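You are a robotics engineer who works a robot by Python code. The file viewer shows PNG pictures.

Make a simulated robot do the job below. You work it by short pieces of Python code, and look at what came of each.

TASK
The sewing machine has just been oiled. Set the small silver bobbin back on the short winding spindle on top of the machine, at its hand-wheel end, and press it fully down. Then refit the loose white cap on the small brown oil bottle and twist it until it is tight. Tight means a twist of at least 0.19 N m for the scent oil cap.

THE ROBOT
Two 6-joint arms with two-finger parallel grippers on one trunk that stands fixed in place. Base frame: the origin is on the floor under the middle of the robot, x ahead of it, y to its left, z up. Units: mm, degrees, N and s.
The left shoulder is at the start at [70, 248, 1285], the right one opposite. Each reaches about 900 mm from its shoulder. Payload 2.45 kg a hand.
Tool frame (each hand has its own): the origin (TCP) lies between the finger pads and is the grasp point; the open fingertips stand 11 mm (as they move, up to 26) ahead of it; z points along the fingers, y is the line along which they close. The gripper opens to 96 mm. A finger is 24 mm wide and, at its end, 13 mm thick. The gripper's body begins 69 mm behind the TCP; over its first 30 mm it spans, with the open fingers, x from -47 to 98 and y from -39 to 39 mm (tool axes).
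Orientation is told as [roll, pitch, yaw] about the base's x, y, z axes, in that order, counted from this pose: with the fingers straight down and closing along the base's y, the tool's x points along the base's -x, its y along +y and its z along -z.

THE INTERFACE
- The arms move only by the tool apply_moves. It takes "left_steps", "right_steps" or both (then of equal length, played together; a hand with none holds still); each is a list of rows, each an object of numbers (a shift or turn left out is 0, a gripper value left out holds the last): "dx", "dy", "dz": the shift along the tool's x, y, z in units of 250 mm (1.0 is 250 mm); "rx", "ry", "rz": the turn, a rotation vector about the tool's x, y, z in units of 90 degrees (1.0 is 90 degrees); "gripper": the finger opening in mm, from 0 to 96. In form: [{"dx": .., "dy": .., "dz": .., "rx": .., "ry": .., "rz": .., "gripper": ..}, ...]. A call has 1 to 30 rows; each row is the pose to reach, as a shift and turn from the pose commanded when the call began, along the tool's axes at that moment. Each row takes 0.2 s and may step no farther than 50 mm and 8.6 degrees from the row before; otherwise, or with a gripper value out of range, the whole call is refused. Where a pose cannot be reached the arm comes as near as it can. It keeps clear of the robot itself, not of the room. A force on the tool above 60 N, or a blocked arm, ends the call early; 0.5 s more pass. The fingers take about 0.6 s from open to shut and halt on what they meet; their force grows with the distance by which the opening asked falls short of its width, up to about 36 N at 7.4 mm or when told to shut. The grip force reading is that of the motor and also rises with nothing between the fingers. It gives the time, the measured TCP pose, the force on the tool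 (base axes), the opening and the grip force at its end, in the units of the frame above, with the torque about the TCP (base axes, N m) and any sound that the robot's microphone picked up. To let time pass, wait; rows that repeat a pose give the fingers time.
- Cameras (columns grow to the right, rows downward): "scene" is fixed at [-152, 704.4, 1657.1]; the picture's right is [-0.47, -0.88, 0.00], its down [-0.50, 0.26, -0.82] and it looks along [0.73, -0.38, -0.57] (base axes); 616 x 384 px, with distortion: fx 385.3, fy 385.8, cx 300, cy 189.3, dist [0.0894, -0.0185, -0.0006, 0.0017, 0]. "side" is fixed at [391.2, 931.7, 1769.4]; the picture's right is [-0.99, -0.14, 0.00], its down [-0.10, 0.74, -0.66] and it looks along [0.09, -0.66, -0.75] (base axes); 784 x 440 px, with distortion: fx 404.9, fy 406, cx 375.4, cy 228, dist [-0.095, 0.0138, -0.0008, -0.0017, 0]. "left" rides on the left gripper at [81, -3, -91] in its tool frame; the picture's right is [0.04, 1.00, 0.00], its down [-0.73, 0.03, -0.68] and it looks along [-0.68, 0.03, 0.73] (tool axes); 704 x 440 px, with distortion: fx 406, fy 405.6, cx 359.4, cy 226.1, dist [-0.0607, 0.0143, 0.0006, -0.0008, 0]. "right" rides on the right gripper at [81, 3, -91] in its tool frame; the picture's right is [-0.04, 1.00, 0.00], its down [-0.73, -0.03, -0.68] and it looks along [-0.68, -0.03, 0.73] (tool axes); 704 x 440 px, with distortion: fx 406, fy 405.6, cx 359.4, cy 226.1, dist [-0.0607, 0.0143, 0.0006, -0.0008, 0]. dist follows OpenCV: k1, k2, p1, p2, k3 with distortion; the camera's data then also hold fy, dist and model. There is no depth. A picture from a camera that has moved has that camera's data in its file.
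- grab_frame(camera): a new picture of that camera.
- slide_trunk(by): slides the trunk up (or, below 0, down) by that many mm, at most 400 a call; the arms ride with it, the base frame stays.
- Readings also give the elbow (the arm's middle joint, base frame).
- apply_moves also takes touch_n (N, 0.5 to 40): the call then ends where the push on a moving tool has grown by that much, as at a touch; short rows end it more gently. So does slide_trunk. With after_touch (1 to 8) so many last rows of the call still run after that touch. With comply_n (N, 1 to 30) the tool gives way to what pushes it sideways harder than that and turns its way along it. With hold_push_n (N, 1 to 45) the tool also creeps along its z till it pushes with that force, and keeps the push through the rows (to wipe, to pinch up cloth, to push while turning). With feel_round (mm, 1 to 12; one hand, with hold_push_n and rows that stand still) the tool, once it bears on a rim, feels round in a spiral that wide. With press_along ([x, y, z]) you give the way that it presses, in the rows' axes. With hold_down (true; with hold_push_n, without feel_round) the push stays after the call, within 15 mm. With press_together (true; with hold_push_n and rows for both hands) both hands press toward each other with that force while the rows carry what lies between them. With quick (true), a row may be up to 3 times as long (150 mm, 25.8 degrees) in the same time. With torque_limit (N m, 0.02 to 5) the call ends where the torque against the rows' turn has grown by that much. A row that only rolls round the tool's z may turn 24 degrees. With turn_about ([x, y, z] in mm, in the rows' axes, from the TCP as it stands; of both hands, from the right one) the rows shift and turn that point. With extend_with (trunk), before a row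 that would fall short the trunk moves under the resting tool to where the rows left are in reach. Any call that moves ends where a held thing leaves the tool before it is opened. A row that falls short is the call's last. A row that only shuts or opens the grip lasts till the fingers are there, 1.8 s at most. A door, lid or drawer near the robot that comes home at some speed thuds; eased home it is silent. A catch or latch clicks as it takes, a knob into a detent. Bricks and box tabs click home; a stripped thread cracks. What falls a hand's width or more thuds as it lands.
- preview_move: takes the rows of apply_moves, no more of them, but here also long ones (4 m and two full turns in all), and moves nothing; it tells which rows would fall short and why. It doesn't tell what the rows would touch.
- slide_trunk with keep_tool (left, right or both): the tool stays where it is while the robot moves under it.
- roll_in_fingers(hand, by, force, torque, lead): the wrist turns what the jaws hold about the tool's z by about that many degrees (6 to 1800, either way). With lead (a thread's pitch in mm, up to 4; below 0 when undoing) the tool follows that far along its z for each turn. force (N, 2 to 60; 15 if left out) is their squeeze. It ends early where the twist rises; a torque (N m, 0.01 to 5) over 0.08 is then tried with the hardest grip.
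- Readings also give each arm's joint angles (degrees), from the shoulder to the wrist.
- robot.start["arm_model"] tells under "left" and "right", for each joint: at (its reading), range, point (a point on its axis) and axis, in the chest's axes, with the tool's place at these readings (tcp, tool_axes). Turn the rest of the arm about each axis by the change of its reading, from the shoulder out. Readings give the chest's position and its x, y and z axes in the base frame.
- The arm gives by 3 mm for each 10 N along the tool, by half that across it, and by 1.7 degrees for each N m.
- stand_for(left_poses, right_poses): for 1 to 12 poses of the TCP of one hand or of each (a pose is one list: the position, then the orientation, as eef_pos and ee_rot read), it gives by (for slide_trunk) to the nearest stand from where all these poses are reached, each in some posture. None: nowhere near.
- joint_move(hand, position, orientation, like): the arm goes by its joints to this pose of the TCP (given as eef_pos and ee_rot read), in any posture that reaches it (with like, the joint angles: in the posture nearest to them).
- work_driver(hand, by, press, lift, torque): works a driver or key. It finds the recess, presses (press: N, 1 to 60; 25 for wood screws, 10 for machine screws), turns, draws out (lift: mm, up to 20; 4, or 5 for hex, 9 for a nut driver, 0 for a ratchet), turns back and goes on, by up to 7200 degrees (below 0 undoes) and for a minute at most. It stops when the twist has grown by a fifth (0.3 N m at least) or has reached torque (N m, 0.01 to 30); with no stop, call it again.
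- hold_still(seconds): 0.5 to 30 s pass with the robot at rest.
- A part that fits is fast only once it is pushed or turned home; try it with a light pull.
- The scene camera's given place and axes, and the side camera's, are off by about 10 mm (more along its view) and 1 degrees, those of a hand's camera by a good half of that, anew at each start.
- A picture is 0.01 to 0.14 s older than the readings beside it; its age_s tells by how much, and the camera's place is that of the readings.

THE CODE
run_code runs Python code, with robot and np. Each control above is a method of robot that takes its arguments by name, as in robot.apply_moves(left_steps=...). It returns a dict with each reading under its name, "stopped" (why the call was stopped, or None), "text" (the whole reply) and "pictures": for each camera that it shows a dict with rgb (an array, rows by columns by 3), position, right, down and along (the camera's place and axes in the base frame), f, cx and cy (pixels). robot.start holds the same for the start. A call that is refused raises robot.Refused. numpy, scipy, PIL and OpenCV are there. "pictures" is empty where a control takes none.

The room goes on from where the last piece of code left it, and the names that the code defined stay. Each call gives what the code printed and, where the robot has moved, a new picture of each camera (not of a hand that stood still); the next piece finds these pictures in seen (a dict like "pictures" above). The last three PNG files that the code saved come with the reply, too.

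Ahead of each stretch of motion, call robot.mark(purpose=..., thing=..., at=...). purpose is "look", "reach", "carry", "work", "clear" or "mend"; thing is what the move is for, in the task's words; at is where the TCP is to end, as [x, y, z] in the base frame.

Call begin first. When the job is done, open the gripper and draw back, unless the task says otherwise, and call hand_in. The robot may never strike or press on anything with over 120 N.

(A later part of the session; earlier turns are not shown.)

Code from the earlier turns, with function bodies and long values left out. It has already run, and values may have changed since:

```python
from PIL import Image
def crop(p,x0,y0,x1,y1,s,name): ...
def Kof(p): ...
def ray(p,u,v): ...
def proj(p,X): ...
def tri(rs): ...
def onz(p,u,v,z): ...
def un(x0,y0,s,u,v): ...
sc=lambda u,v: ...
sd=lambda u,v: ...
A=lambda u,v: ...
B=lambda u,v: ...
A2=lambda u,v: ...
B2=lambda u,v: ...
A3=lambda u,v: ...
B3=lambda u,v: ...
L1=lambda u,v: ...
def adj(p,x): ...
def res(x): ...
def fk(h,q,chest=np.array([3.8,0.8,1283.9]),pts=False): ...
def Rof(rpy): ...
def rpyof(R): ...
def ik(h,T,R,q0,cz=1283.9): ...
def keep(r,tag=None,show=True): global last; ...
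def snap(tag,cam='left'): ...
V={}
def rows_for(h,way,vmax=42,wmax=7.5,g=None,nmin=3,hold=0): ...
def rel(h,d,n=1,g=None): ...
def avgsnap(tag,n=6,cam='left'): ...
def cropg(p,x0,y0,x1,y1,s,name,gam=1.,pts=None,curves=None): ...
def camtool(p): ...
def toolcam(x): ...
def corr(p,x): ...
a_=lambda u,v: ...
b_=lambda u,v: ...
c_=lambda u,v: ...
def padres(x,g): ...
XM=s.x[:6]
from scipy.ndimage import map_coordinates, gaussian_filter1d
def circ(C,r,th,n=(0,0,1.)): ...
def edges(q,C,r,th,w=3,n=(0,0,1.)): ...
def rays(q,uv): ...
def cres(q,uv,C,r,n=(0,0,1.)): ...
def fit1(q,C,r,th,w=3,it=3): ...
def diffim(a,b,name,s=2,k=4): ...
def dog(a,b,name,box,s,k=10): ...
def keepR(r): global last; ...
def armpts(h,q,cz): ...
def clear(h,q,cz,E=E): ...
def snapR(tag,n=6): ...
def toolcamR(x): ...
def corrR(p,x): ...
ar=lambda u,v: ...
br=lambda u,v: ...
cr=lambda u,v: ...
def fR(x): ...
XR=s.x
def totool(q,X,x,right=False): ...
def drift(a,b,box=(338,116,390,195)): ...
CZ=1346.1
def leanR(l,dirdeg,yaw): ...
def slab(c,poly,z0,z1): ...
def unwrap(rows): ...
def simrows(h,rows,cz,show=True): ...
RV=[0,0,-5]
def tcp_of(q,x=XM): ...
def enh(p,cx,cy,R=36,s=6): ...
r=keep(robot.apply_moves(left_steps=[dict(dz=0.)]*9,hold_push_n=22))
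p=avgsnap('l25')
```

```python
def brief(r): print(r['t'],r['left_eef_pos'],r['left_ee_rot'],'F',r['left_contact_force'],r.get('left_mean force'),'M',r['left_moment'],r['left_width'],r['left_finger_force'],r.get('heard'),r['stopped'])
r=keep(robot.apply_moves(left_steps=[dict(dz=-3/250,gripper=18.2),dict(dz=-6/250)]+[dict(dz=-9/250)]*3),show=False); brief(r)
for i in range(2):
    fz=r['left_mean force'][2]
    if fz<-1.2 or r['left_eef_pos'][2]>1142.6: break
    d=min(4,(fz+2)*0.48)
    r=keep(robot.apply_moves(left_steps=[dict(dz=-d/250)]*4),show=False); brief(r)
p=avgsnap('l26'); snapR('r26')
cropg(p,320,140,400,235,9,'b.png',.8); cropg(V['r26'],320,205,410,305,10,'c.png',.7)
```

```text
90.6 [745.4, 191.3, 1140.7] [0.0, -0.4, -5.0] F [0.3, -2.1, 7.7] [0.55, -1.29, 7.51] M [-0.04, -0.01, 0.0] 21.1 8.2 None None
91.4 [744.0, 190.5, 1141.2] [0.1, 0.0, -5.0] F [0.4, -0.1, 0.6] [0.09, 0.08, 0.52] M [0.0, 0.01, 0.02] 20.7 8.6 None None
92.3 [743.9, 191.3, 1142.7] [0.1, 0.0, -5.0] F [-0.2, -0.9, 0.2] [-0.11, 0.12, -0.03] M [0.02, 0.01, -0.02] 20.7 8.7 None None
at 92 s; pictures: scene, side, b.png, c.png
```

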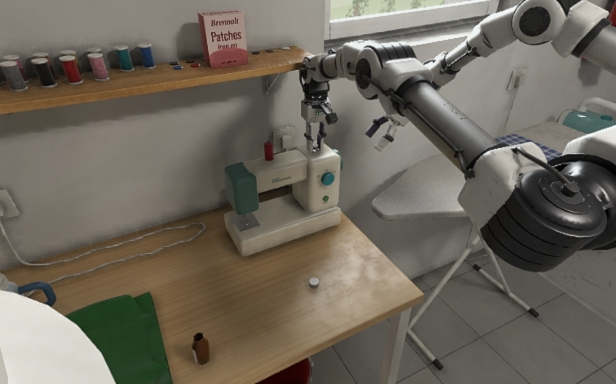

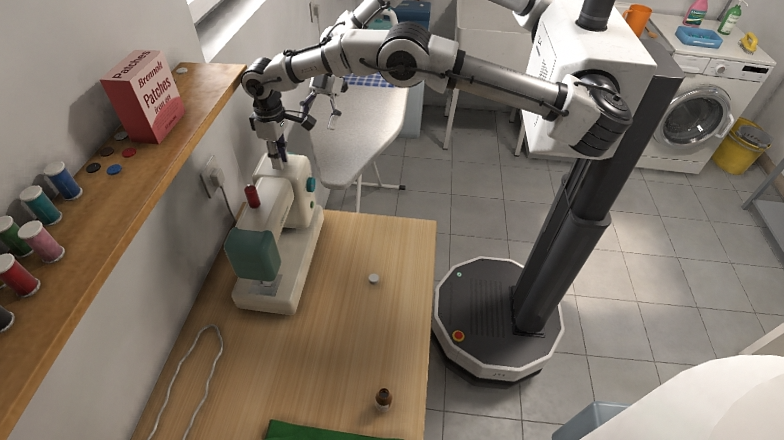

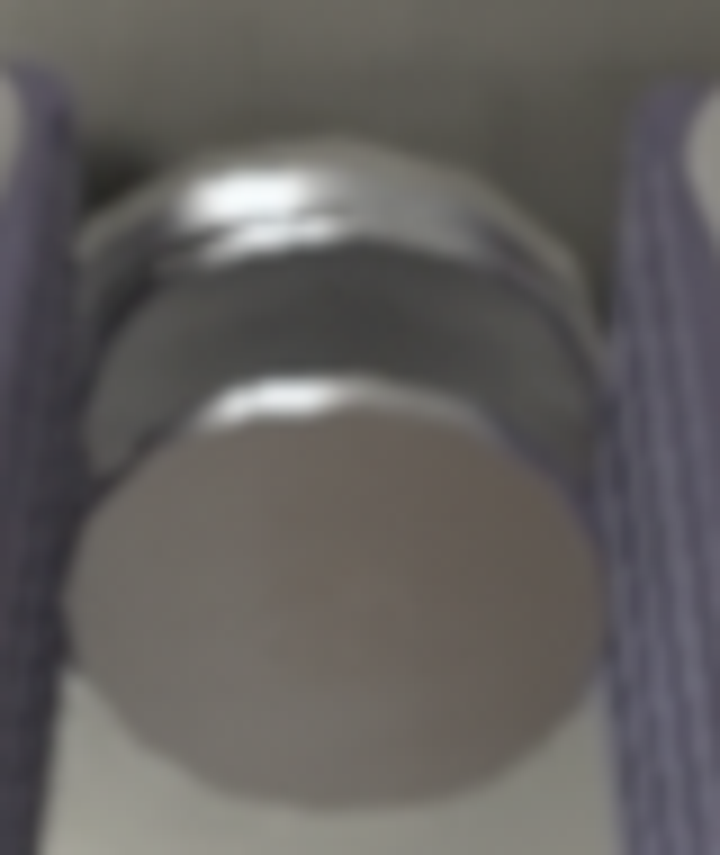

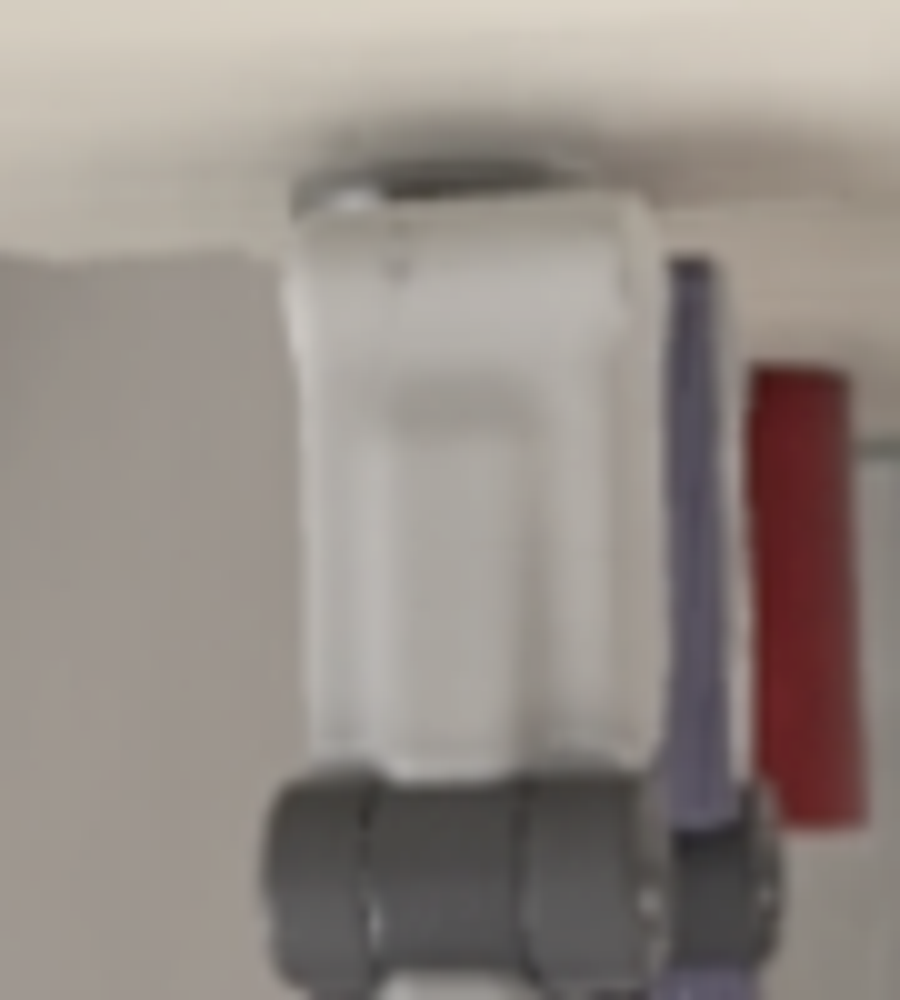

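```python
def topview(q,C,n=(0,0,1),R=11,N=330):
    g=np.linspace(-R,R,N); X,Y=np.meshgrid(g,g); Pn=np.c_[C[0]+Y.ravel(),C[1]+X.ravel(),np.full(N*N,C[2])]
    uv=proj(q,Pn); a=np.stack([map_coordinates(q['rgb'][...,c].astype(float),[uv[:,1],uv[:,0]],order=3) for c in range(3)],1).reshape(N,N,3)
    m=X**2+Y**2<8.6**2; Bm=np.stack([X**i*Y**j for i in range(4) for j in range(4-i)],2)
    co=np.linalg.lstsq(Bm[m],a[m],rcond=None)[0]; d=a-Bm@co
    rr=np.hypot(X,Y); prof=[round(float(d[(rr>=r0)&(rr<r0+.5)].mean()),2) for r0 in np.arange(1,5.5,.5)]
    out=np.clip(128+d*28,0,255); out[~m]=0; return out.astype(np.uint8),prof
items=[]
for k,uv,z in (('v2',(359.7,108.8),870.3),('v3',(359.3,159),870.3),('v4',(359.5,184),870.3),('v5',(358.3,184.5),870.3),('l14',(357.7,169.5),870.5),('l15',(358.5,207.7),870.5),('l17',(358.5,207.7),874.5),('l18',(358.3,207.7),1152),('l26',(357,207),1128)):
    q=corr(V[k],XM); o,pr=topview(q,onz(q,*uv,z)); items.append(o); print(k,pr)
for k,uv,z in (('r4',(364,120),11.5),('r6',(363.5,163),11.5),('r13',(362,152.6),870.5)):
    q=corrR(V[k],XR); o,pr=topview(q,onz(q,*uv,z)); items.append(o); print(k,pr)
Image.fromarray(np.vstack([np.hstack(items[i:i+4]) for i in (0,4,8)])).save('a.png')
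```

```text
v2 [0.14, 0.16, 0.26, 0.16, 0.17, 0.11, 0.03, -0.08, -0.15]
v3 [0.73, 0.19, -0.18, -0.47, -0.48, -0.2, 0.05, 0.06, 0.07]
v4 [0.17, -0.07, -0.28, -0.29, -0.28, -0.28, -0.04, 0.24, 0.46]
v5 [-1.3, -0.64, 0.11, 0.69, 1.04, 1.04, 0.83, 0.55, 0.05]
l14 [0.79, 0.58, 0.29, -0.15, -0.53, -0.62, -0.56, -0.3, -0.01]
l15 [1.25, 1.12, 0.71, 0.26, -0.13, -0.44, -0.56, -0.53, -0.49]
l17 [1.32, 1.15, 0.71, 0.07, -0.33, -0.54, -0.65, -0.5, -0.32]
l18 [-2.52, -2.19, -1.65, -0.76, 0.16, 0.71, 0.97, 1.04, 0.91]
l26 [-0.44, -0.53, -0.34, -0.26, -0.26, 0.01, 0.2, 0.36, 0.36]
r4 [0.59, 0.37, 0.32, 0.04, -0.09, -0.15, -0.2, -0.22, -0.19]
r6 [0.7, 0.73, 0.57, -0.18, -0.53, -0.4, -0.26, -0.14, -0.05]
r13 [-0.8, -0.61, -0.25, -0.17, -0.19, 0.06, 0.2, 0.24, 0.28]
at 92 s; pictures: a.png
```

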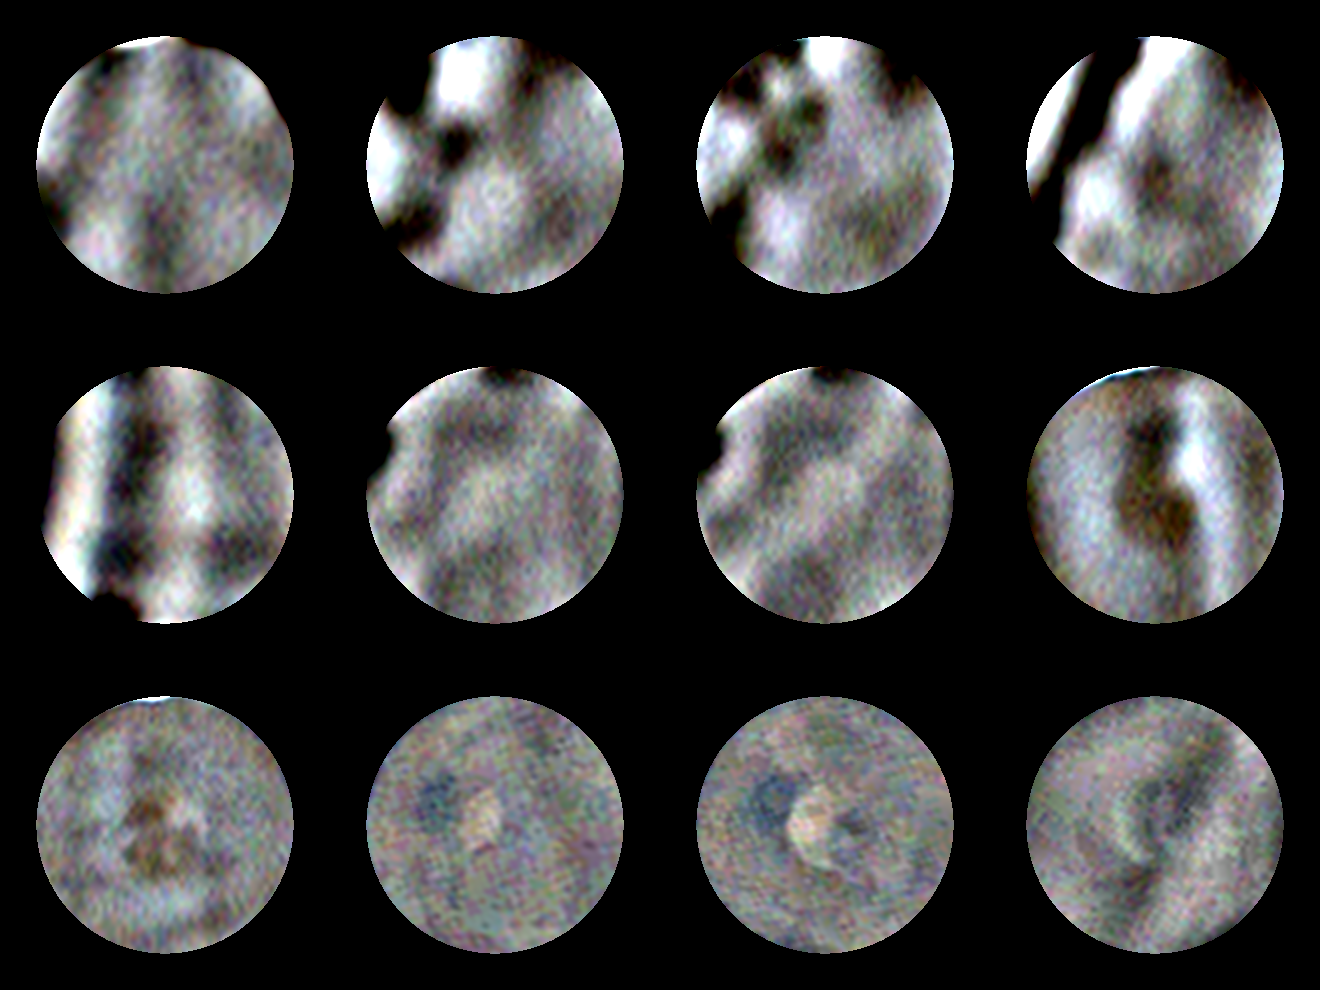

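```python
robot.mark(purpose='work',thing='small silver bobbin',at=[745,190.5,1152])
w=dict(dx=-0.9/250,dy=-0.5/250)
r=keep(robot.apply_moves(left_steps=[dict(w),dict(w,dz=2/250),dict(w,dz=2/250)]),show=False); brief(r)
r=keep(robot.apply_moves(left_steps=[dict(gripper=26),dict(gripper=26),dict(dz=-8/250),dict(dz=-16/250),dict(dz=-16/250),dict(dz=-16/250,gripper=12.5),dict(dz=-14.5/250)]),show=False); brief(r)
snapR('r27'); cropg(V['r27'],320,205,410,305,10,'a.png',.7)
r=keep(robot.apply_moves(left_steps=[dict(dz=0.)]*10,hold_push_n=30)); 
p=avgsnap('l28'); snapR('r28')
cropg(p,320,120,400,215,9,'b.png',.8); cropg(V['r28'],320,205,410,305,10,'c.png',.7)
```

```text
93.0 [744.1, 190.9, 1141.1] [0.1, -0.1, -5.0] F [-0.1, -0.2, 1.1] None M [0.01, -0.01, 0.06] 20.7 7.9 None None
95.5 [747.5, 189.6, 1155.8] [0.1, 0.0, -5.0] F [-0.1, 0.4, 1.0] None M [-0.01, 0.01, -0.01] 12.5 0.0 None None
t: 97.7
left_eef_pos: [745.7, 187.8, 1151.3]
left_ee_rot: [0.2, -0.8, -5.0]
left_contact_force: [0.7, 1.1, 28.4]
left_mean force: [-0.35, 0.64, 23.16]
left_moment: [0.09, -0.09, 0.02]
left_width: 12.4
left_finger_force: 1.9
left_joint angles: [107.5, -5.3, 0.0, 36.0, 1.4, -70.5, -0.4]
left_elbow: [437.6, 212.3, 1426.6]
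left joints allow a turn about the tool's z of: [170.0, -170.0]
trunk travel left (down, up): [-830.0, 10.0]
chest position: [3.0, -2.2, 1345.7]
at 98 s; pictures: scene, left, side, a.png, b.png, c.png
```

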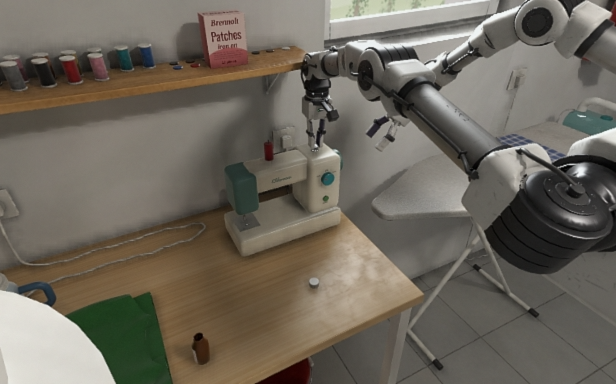

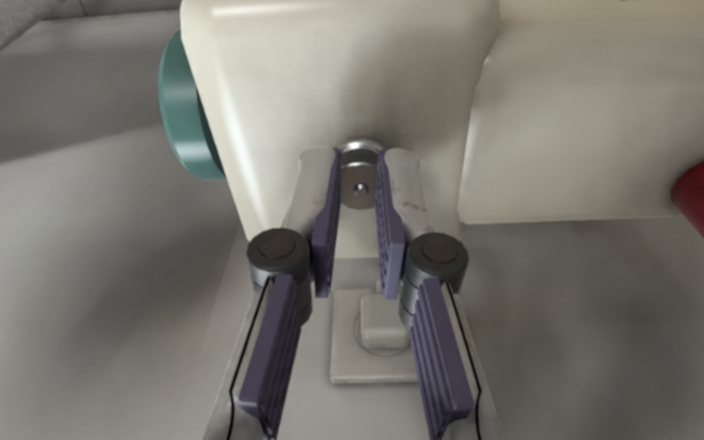

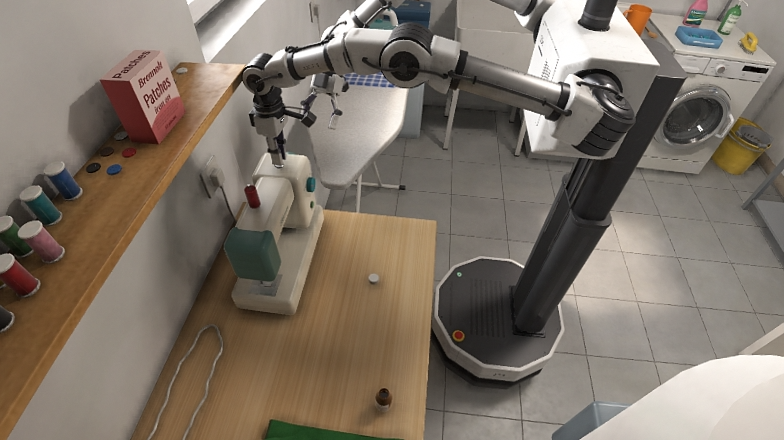

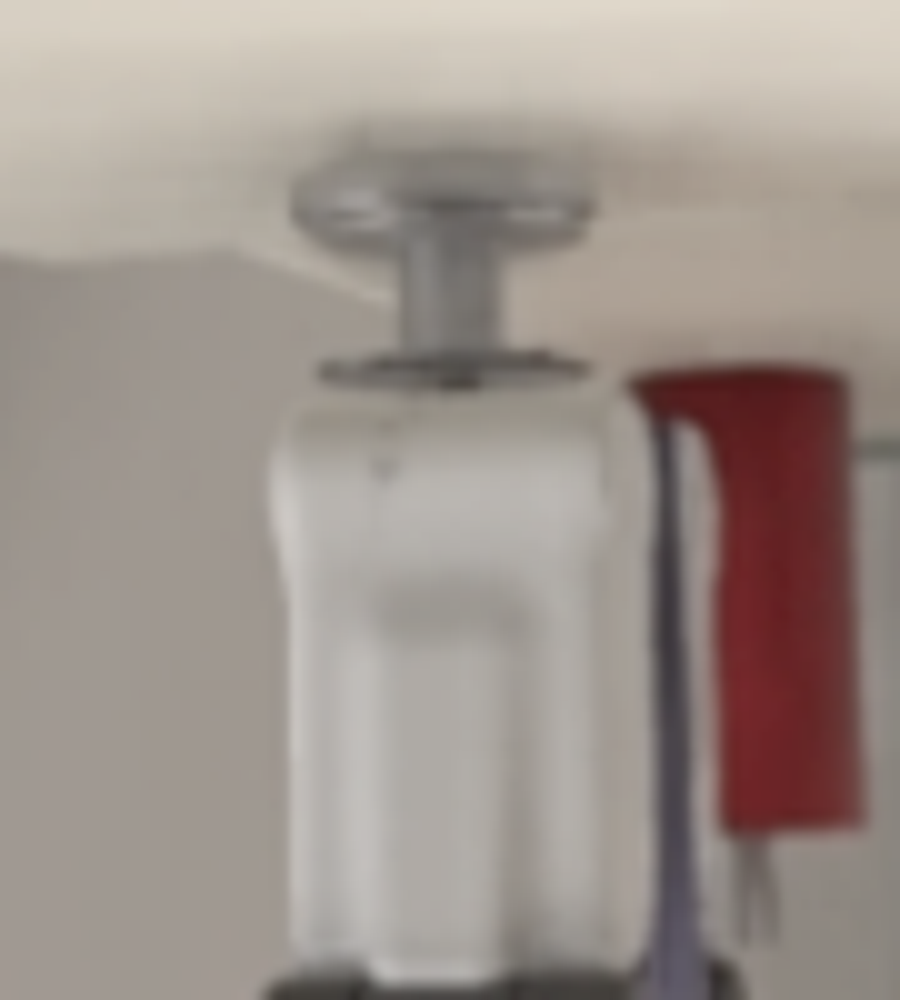

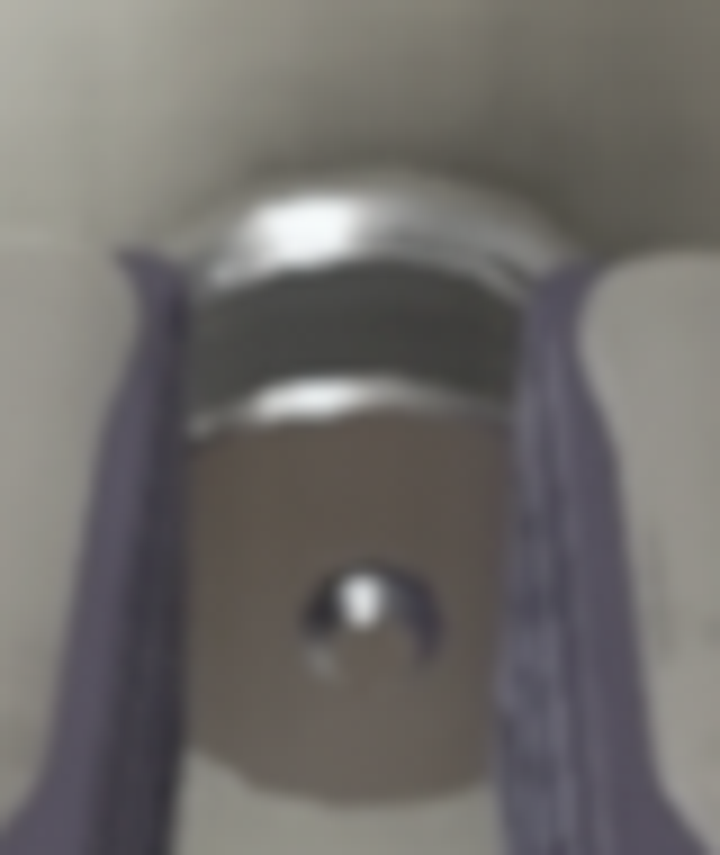

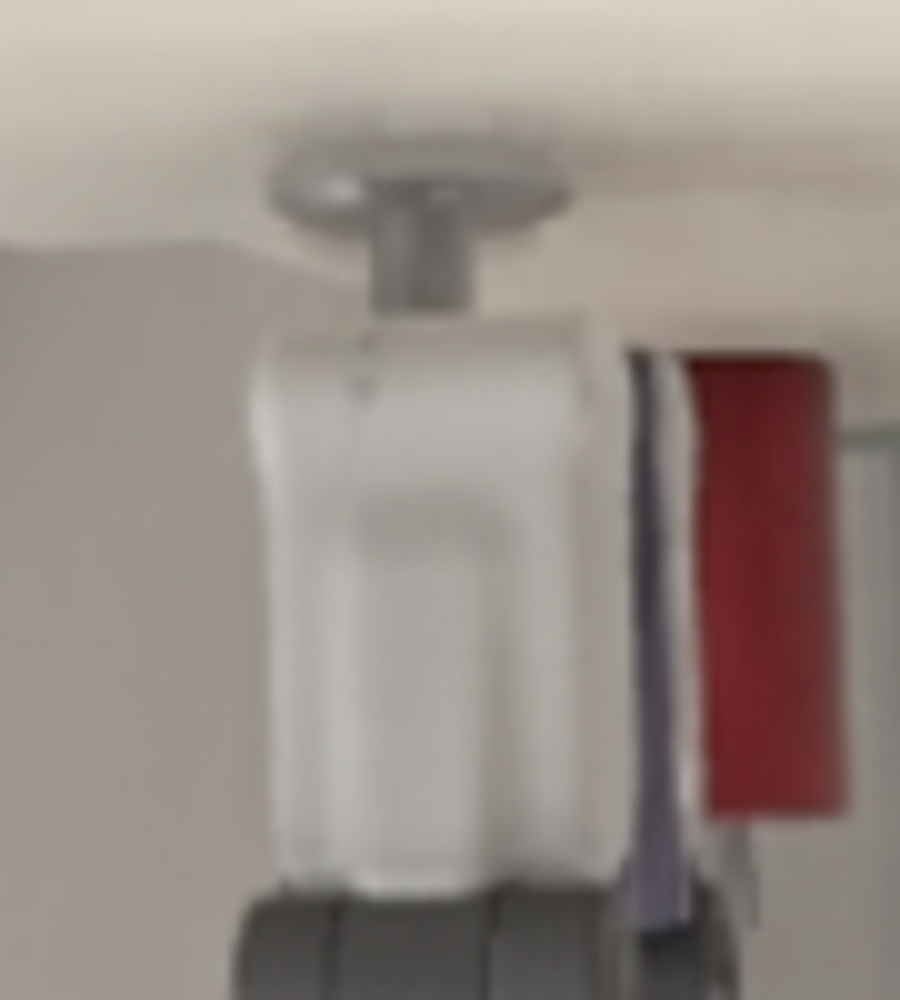

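```python
r=keep(robot.apply_moves(left_steps=[dict(dz=-d/250) for d in (4,9,14,18,21)]+[dict(dz=-21/250,gripper=27)]),show=False); brief(r)
p=avgsnap('l29'); snapR('r29')
cropg(p,320,120,400,215,9,'b.png',.8); cropg(V['r29'],320,205,410,305,10,'c.png',.7)
q=corr(p,XM); f=fit1(q,onz(q,359,180,1126),10.1,np.arange(-120,121,6),4); print(f[0],f[1],f[3],totool(q,f[0],XM))
```

```text
99.2 [745.9, 189.3, 1157.4] [0.0, 0.1, -4.9] F [0.9, 0.5, 0.1] None M [0.03, -0.01, 0.02] 26.9 0.0 None None
[ 751.3   189.31 1126.  ] 10.153156912385029 0.14187547896806424 [-4.8   0.69 33.15]
at 99 s; pictures: scene, left, side, b.png, c.png
```

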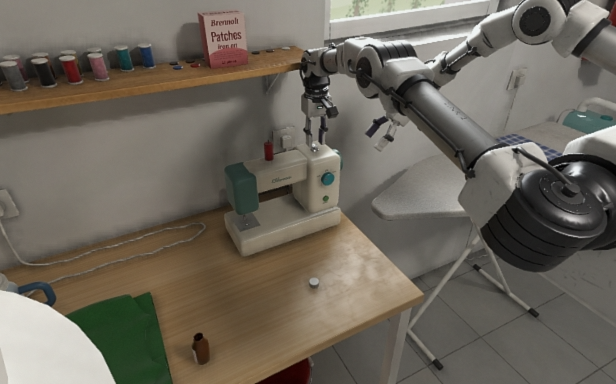

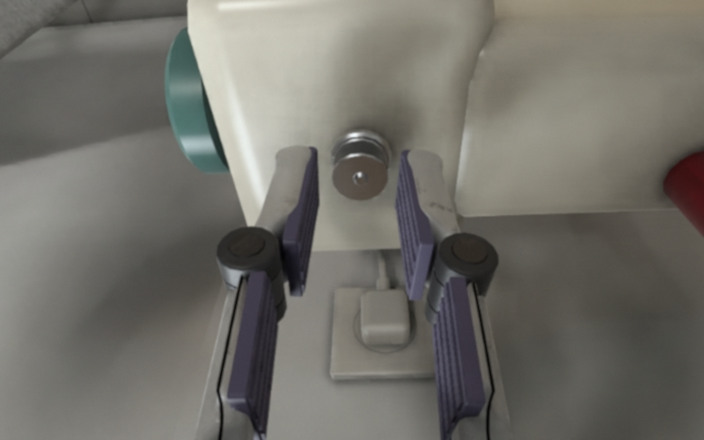

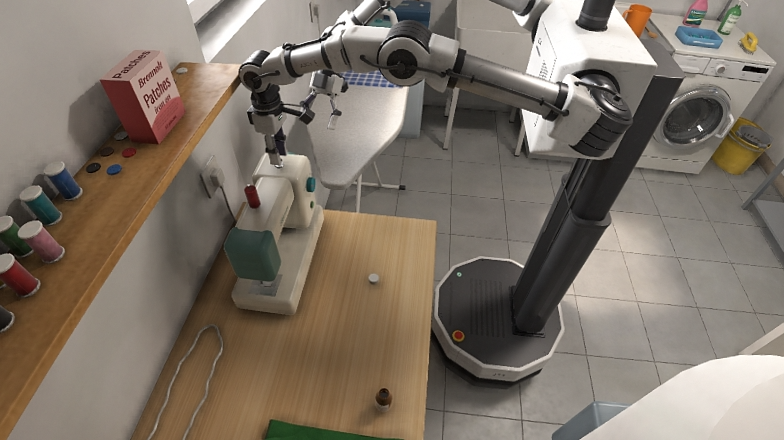

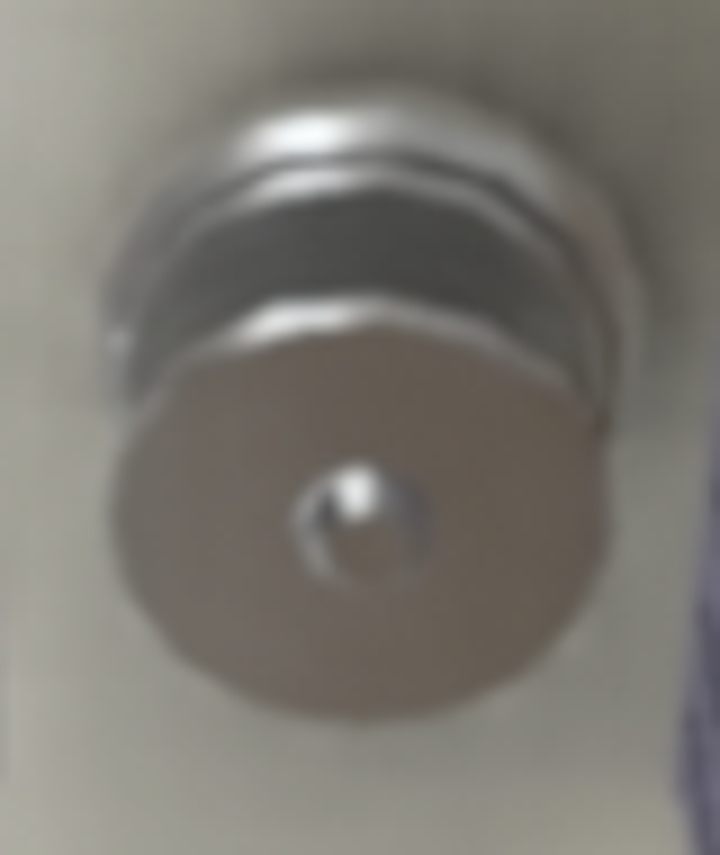

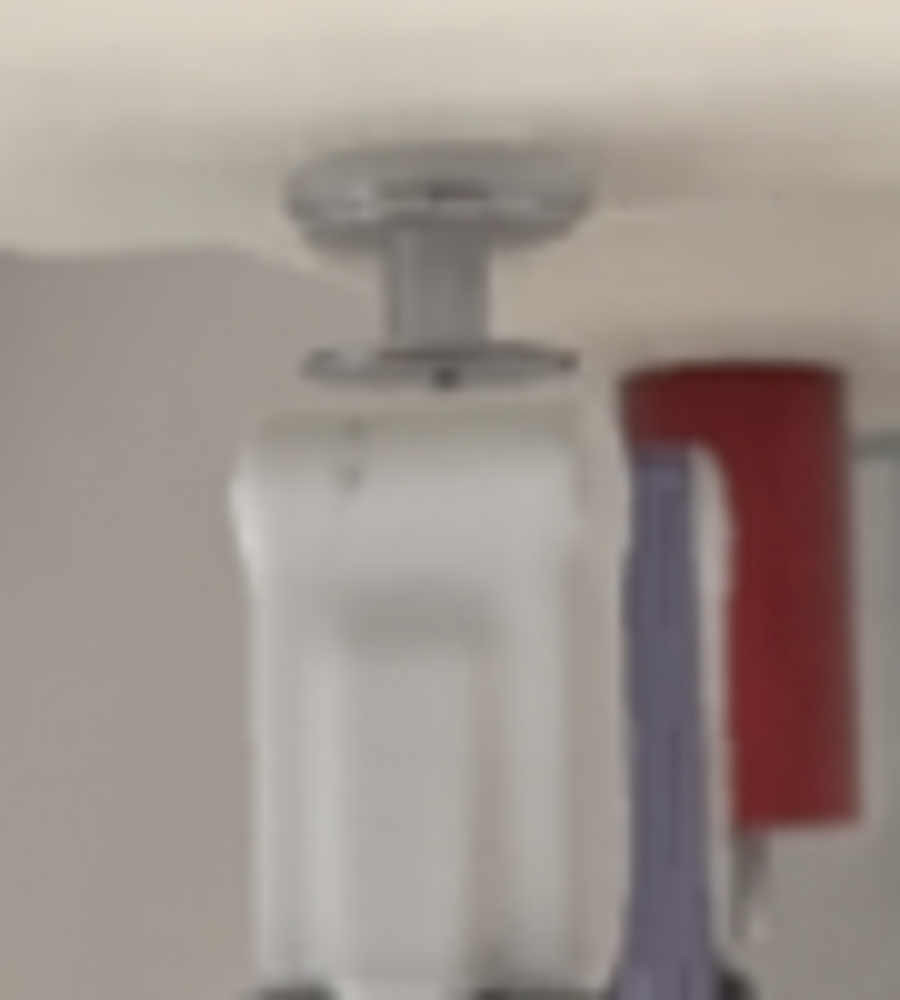

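```python
w=dict(dy=0.6/250)
r=keep(robot.apply_moves(left_steps=[dict(w,dz=5/250),dict(w,dz=11/250),dict(w,dz=15.3/250),dict(w,dz=15.3/250),dict(w,dz=15.3/250,gripper=18.4),dict(w,dz=15.3/250),dict(w,dz=15.3/250)]),show=False); brief(r)
p=avgsnap('l30'); snapR('r30'); cropg(p,320,140,400,235,9,'a.png',.8)
z0=r['left_eef_pos'][2]
for i in range(3):
    r=keep(robot.apply_moves(left_steps=[dict(dz=-0.7/250)]*4),show=False); brief(r)
    if r['left_mean force'][2]<-1.2: break
p=avgsnap('l31'); snapR('r31')
cropg(p,320,140,400,235,9,'b.png',.8); cropg(V['r31'],320,205,410,305,10,'c.png',.7)
```

```text
101.1 [746.6, 190.4, 1142.4] [0.0, 0.2, -4.9] F [0.2, 0.3, 0.6] [-0.03, -0.19, 0.4] M [0.03, 0.01, -0.01] 21.2 7.2 None None
102.0 [745.9, 190.3, 1140.8] [-0.1, 0.3, -5.0] F [0.1, 0.3, 0.6] [0.08, -0.17, 0.39] M [-0.02, -0.04, 0.0] 21.2 7.8 None None
102.9 [745.9, 191.6, 1144.0] [-0.1, 0.3, -5.0] F [0.3, 0.5, 0.1] [0.08, -0.03, 0.0] M [0.0, 0.03, 0.01] 21.2 7.5 None None
103.8 [745.9, 191.6, 1144.0] [-0.1, 0.3, -5.0] F [0.1, -0.3, -0.7] [0.04, 0.09, 0.02] M [-0.03, 0.01, 0.01] 21.2 7.1 None None
at 104 s; pictures: scene, left, side, a.png, b.png, c.png
```

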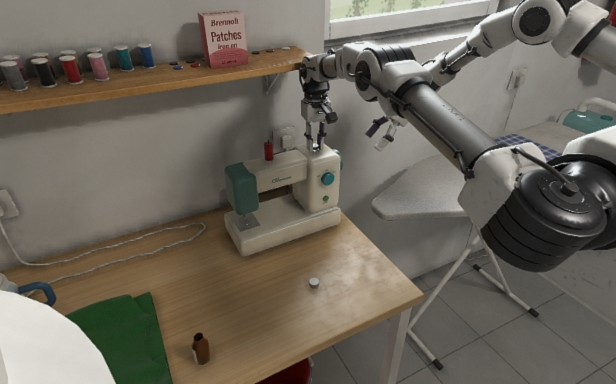

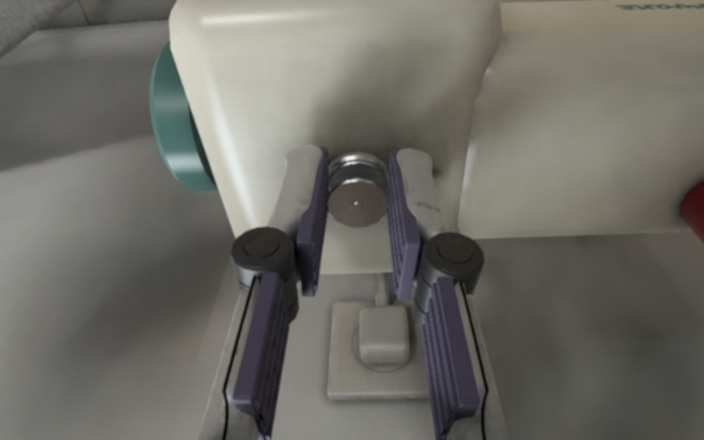

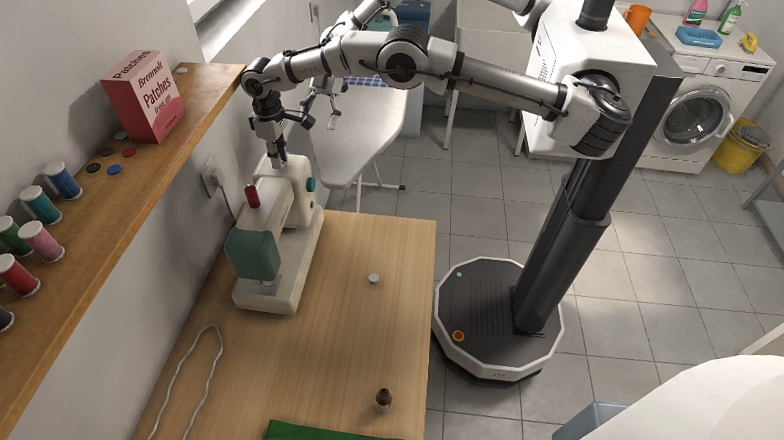

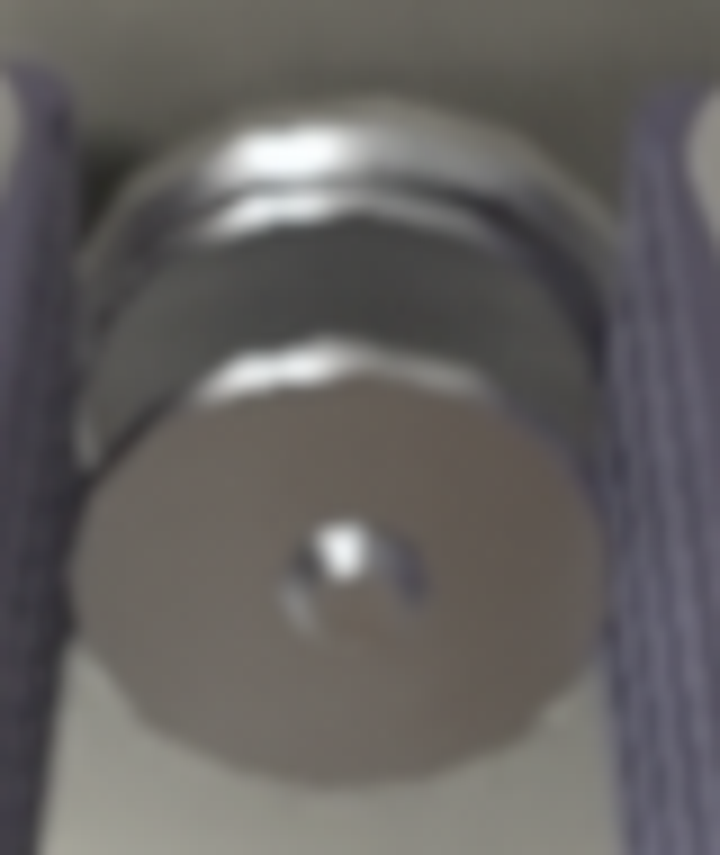

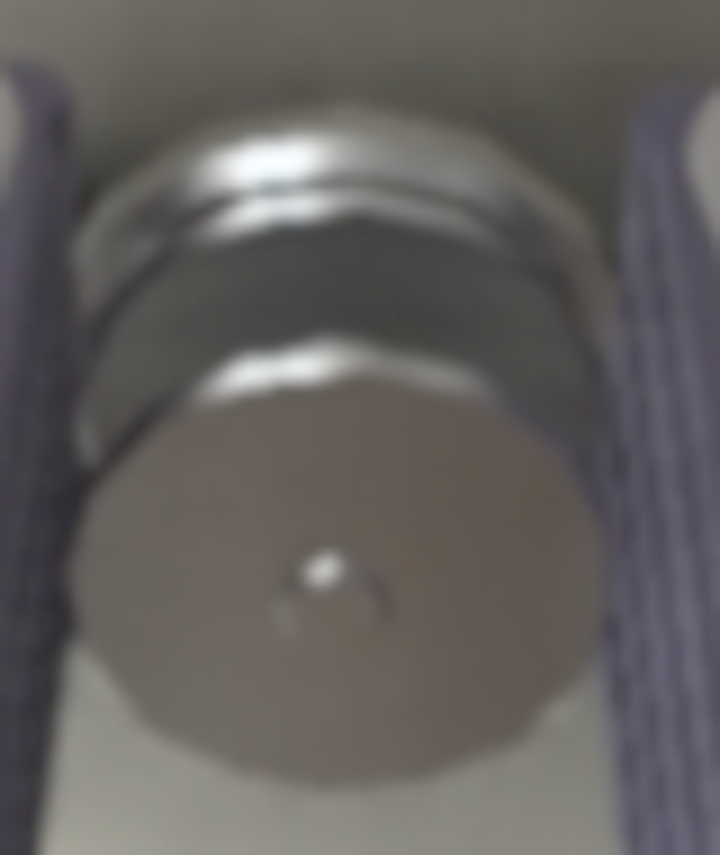

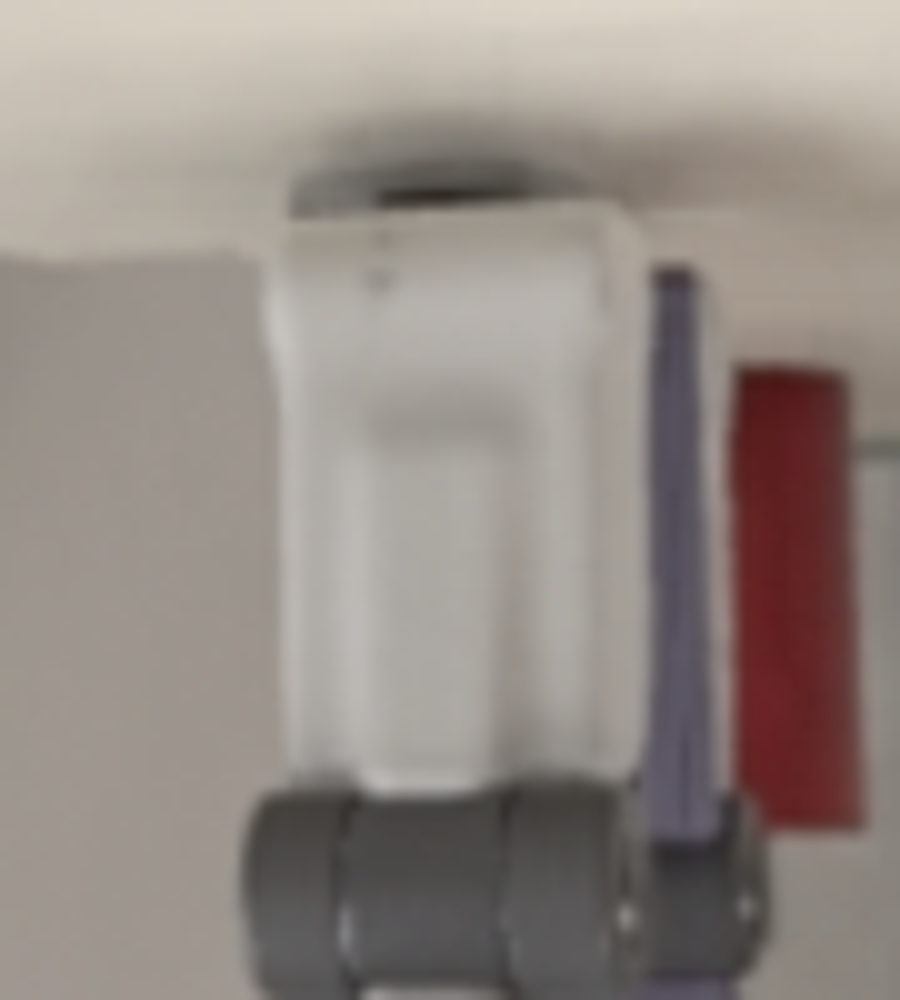

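```python
robot.mark(purpose='mend',thing='small silver bobbin',at=[570,450,882])
r=keep(robot.apply_moves(left_steps=[dict(dz=3/250),dict(dz=6/250)]+[dict(dz=8/250)]*6+[dict(dz=4/250),dict(dz=0.)]),show=False); brief(r)
p=avgsnap('l32'); snapR('r32')
cropg(p,320,140,400,235,9,'b.png',.8); cropg(V['r32'],320,205,410,305,10,'c.png',.7)
way=[([742,191,1168],RV),([655,215,1182],[0,2,-12]),([585,340,1080],[0,30,-55]),([570,435,935],[0,62,-85]),([570,450,898],[0,69,-90])]
rows=rows_for('left',way,vmax=32,wmax=7); print(len(rows)); simrows('left',rows,CZ); print(robot.preview_move(left_steps=rows)['text'])
```

```text
106.3 [743.2, 189.9, 1142.8] [-0.1, 0.0, -5.0] F [0.0, 0.0, -0.2] None M [0.02, -0.03, 0.03] 20.8 7.4 None None
24
[ 743.  190. 1152.] [106.  -5.   0.  33.   2. -73.  -1.] 0.0 297 267 14
[ 742.  191. 1168.] [107.  -5.   0.  33.   2. -74.  -1.] 0.0 311 283 30
[ 725.  195. 1175.] [113.  -5.   0.  44.   2. -70.  -3.] 0.0 318 290 37
[ 692.  203. 1180.] [120.  -5.   0.  59.   3. -63.  -6.] 0.0 324 294 41
[ 662.  212. 1182.] [125.  -4.   0.  69.   3. -58.  -9.] 0.0 331 296 43
[ 647.  221. 1181.] [126.  -4.   0.  72.   1. -58. -12.] 0.0 335 295 43
[ 635.  233. 1176.] [126.  -4.   0.  73.  -2. -59. -16.] 0.0 338 289 40
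[ 625.  246. 1168.] [125.  -3.   0.  74.  -5. -60. -20.] 0.0 340 280 37
[ 615.  261. 1157.] [124.  -2.   0.  75.  -8. -61. -23.] 0.0 343 268 37
[ 607.  277. 1143.] [123.  -2.   0.  76. -12. -61. -26.] 0.0 347 255 41
[ 600.  293. 1128.] [121.  -1.   0.  76. -16. -61. -29.] 0.0 352 239 33
[ 594.  309. 1112.] [119.  -0.   0.  76. -20. -61. -32.] 0.0 354 224 25
[ 589.  325. 1096.] [117.   0.   0.  76. -24. -61. -34.] 0.0 352 208 19
[ 585.  339. 1081.] [115.   1.   0.  76. -28. -61. -37.] 0.0 348 193 7
[ 582.  353. 1065.] [113.   0.   0.  76. -34. -60. -35.] 0.0 336 178 5
[ 579.  366. 1048.] [110.   0.   0.  76. -40. -60. -34.] 0.0 326 161 11
[ 576.  380. 1030.] [107.  -0.   0.  76. -47. -60. -31.] 0.0 315 143 4
[ 574.  393. 1010.] [104.  -0.   0.  75. -53. -60. -29.] 0.0 301 124 6
[572. 406. 989.] [100.  -0.   0.  74. -60. -61. -27.] 0.0 288 104 1
[571. 418. 968.] [ 96.   0.   0.  72. -66. -63. -25.] 0.0 267 84 10
[570. 430. 946.] [ 91.   0.   0.  70. -72. -65. -24.] 0.0 249 62 19
[570. 441. 923.] [ 86.   1.   0.  66. -78. -67. -22.] 0.0 234 36 30
[570. 447. 905.] [ 82.   1.   0.  62. -82. -69. -22.] 0.0 225 16 37
[570. 450. 898.] [ 80.   1.   0.  60. -83. -70. -21.] 0.0 223 8 40
every row is in reach
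at 106 s; pictures: scene, side, b.png, c.png
```

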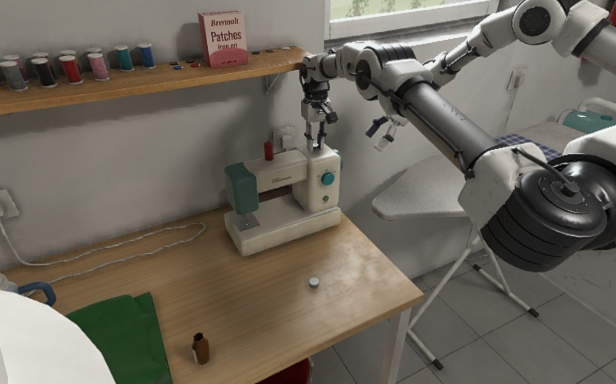

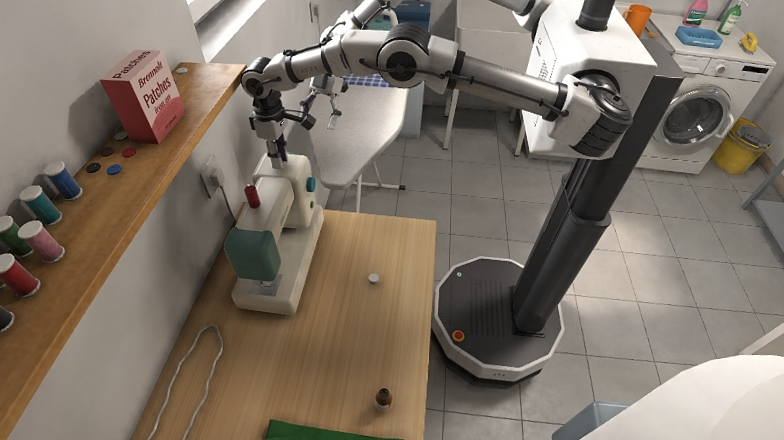

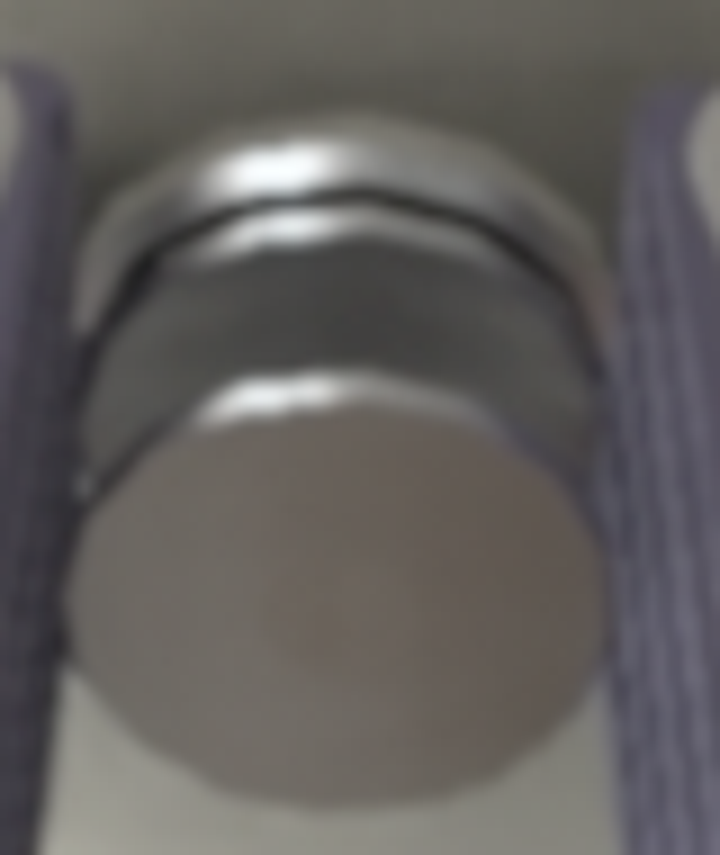

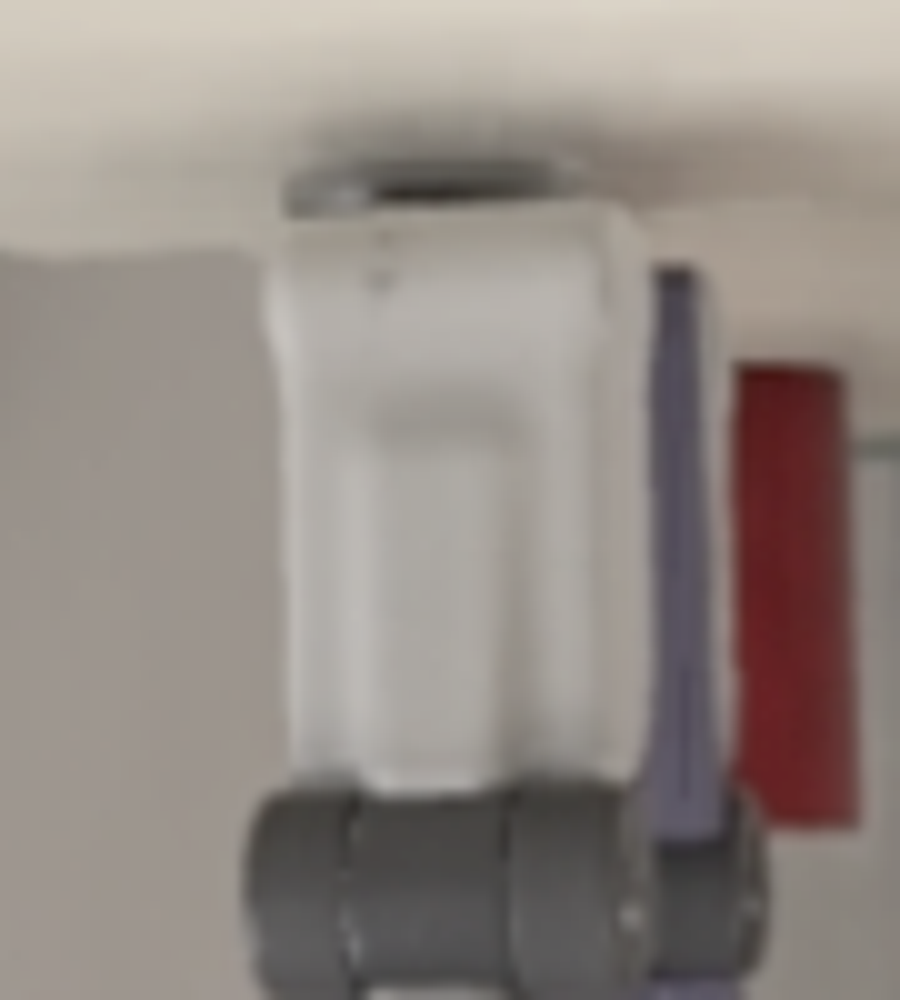

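```python
way=[([742,191,1168],RV),([650,215,1182],[0,2,-15]),([565,340,1080],[0,28,-62]),([568,435,935],[0,62,-88]),([570,450,898],[0,69,-90])]
rows=rows_for('left',way,vmax=32,wmax=7); pv=robot.preview_move(left_steps=rows)['text'];print(len(rows),pv)
if 'every row' in pv:
    r=keep(robot.apply_moves(left_steps=rows),show=False); brief(r)
    if not r['stopped']:
        r=keep(robot.apply_moves(left_steps=rel('left',[0,0,-20],n=6),touch_n=2))
p=avgsnap('l33'); cropg(p,290,110,430,250,6,'b.png',.8); cropg(avgsnap('s33',4,'side'),300,270,390,350,10,'c.png',.8);cropg(avgsnap('c33',4,'scene'),235,235,335,315,10,'a.png',.8)
```

```text
24 every row is in reach
112.1 [572.8, 452.8, 900.7] [-0.4, 69.2, -90.6] F [-0.4, -0.3, 1.0] None M [-0.02, -0.01, 0.03] 20.8 7.0 None None
t: 114.0
left_eef_pos: [572.8, 452.8, 883.1]
left_ee_rot: [-0.4, 69.2, -90.6]
left_contact_force: [-0.1, -0.1, -0.5]
left_moment: [-0.01, 0.01, 0.02]
left_width: 20.8
left_finger_force: 7.1
left_joint angles: [78.6, 1.0, 0.0, 58.6, -83.8, -70.0, -21.1]
left_elbow: [432.8, 255.7, 1241.8]
left joints allow a turn about the tool's z of: [150.0, -190.0]
trunk travel left (down, up): [-830.0, 10.0]
chest position: [6.7, 1.7, 1345.2]
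stopped in row 6 (left hand): the force on the tool changed by as much as was asked; the commanded pose now lies on the row's line, as far along as the tool got
at 114 s; pictures: scene, left, side, b.png, c.png, a.png
```

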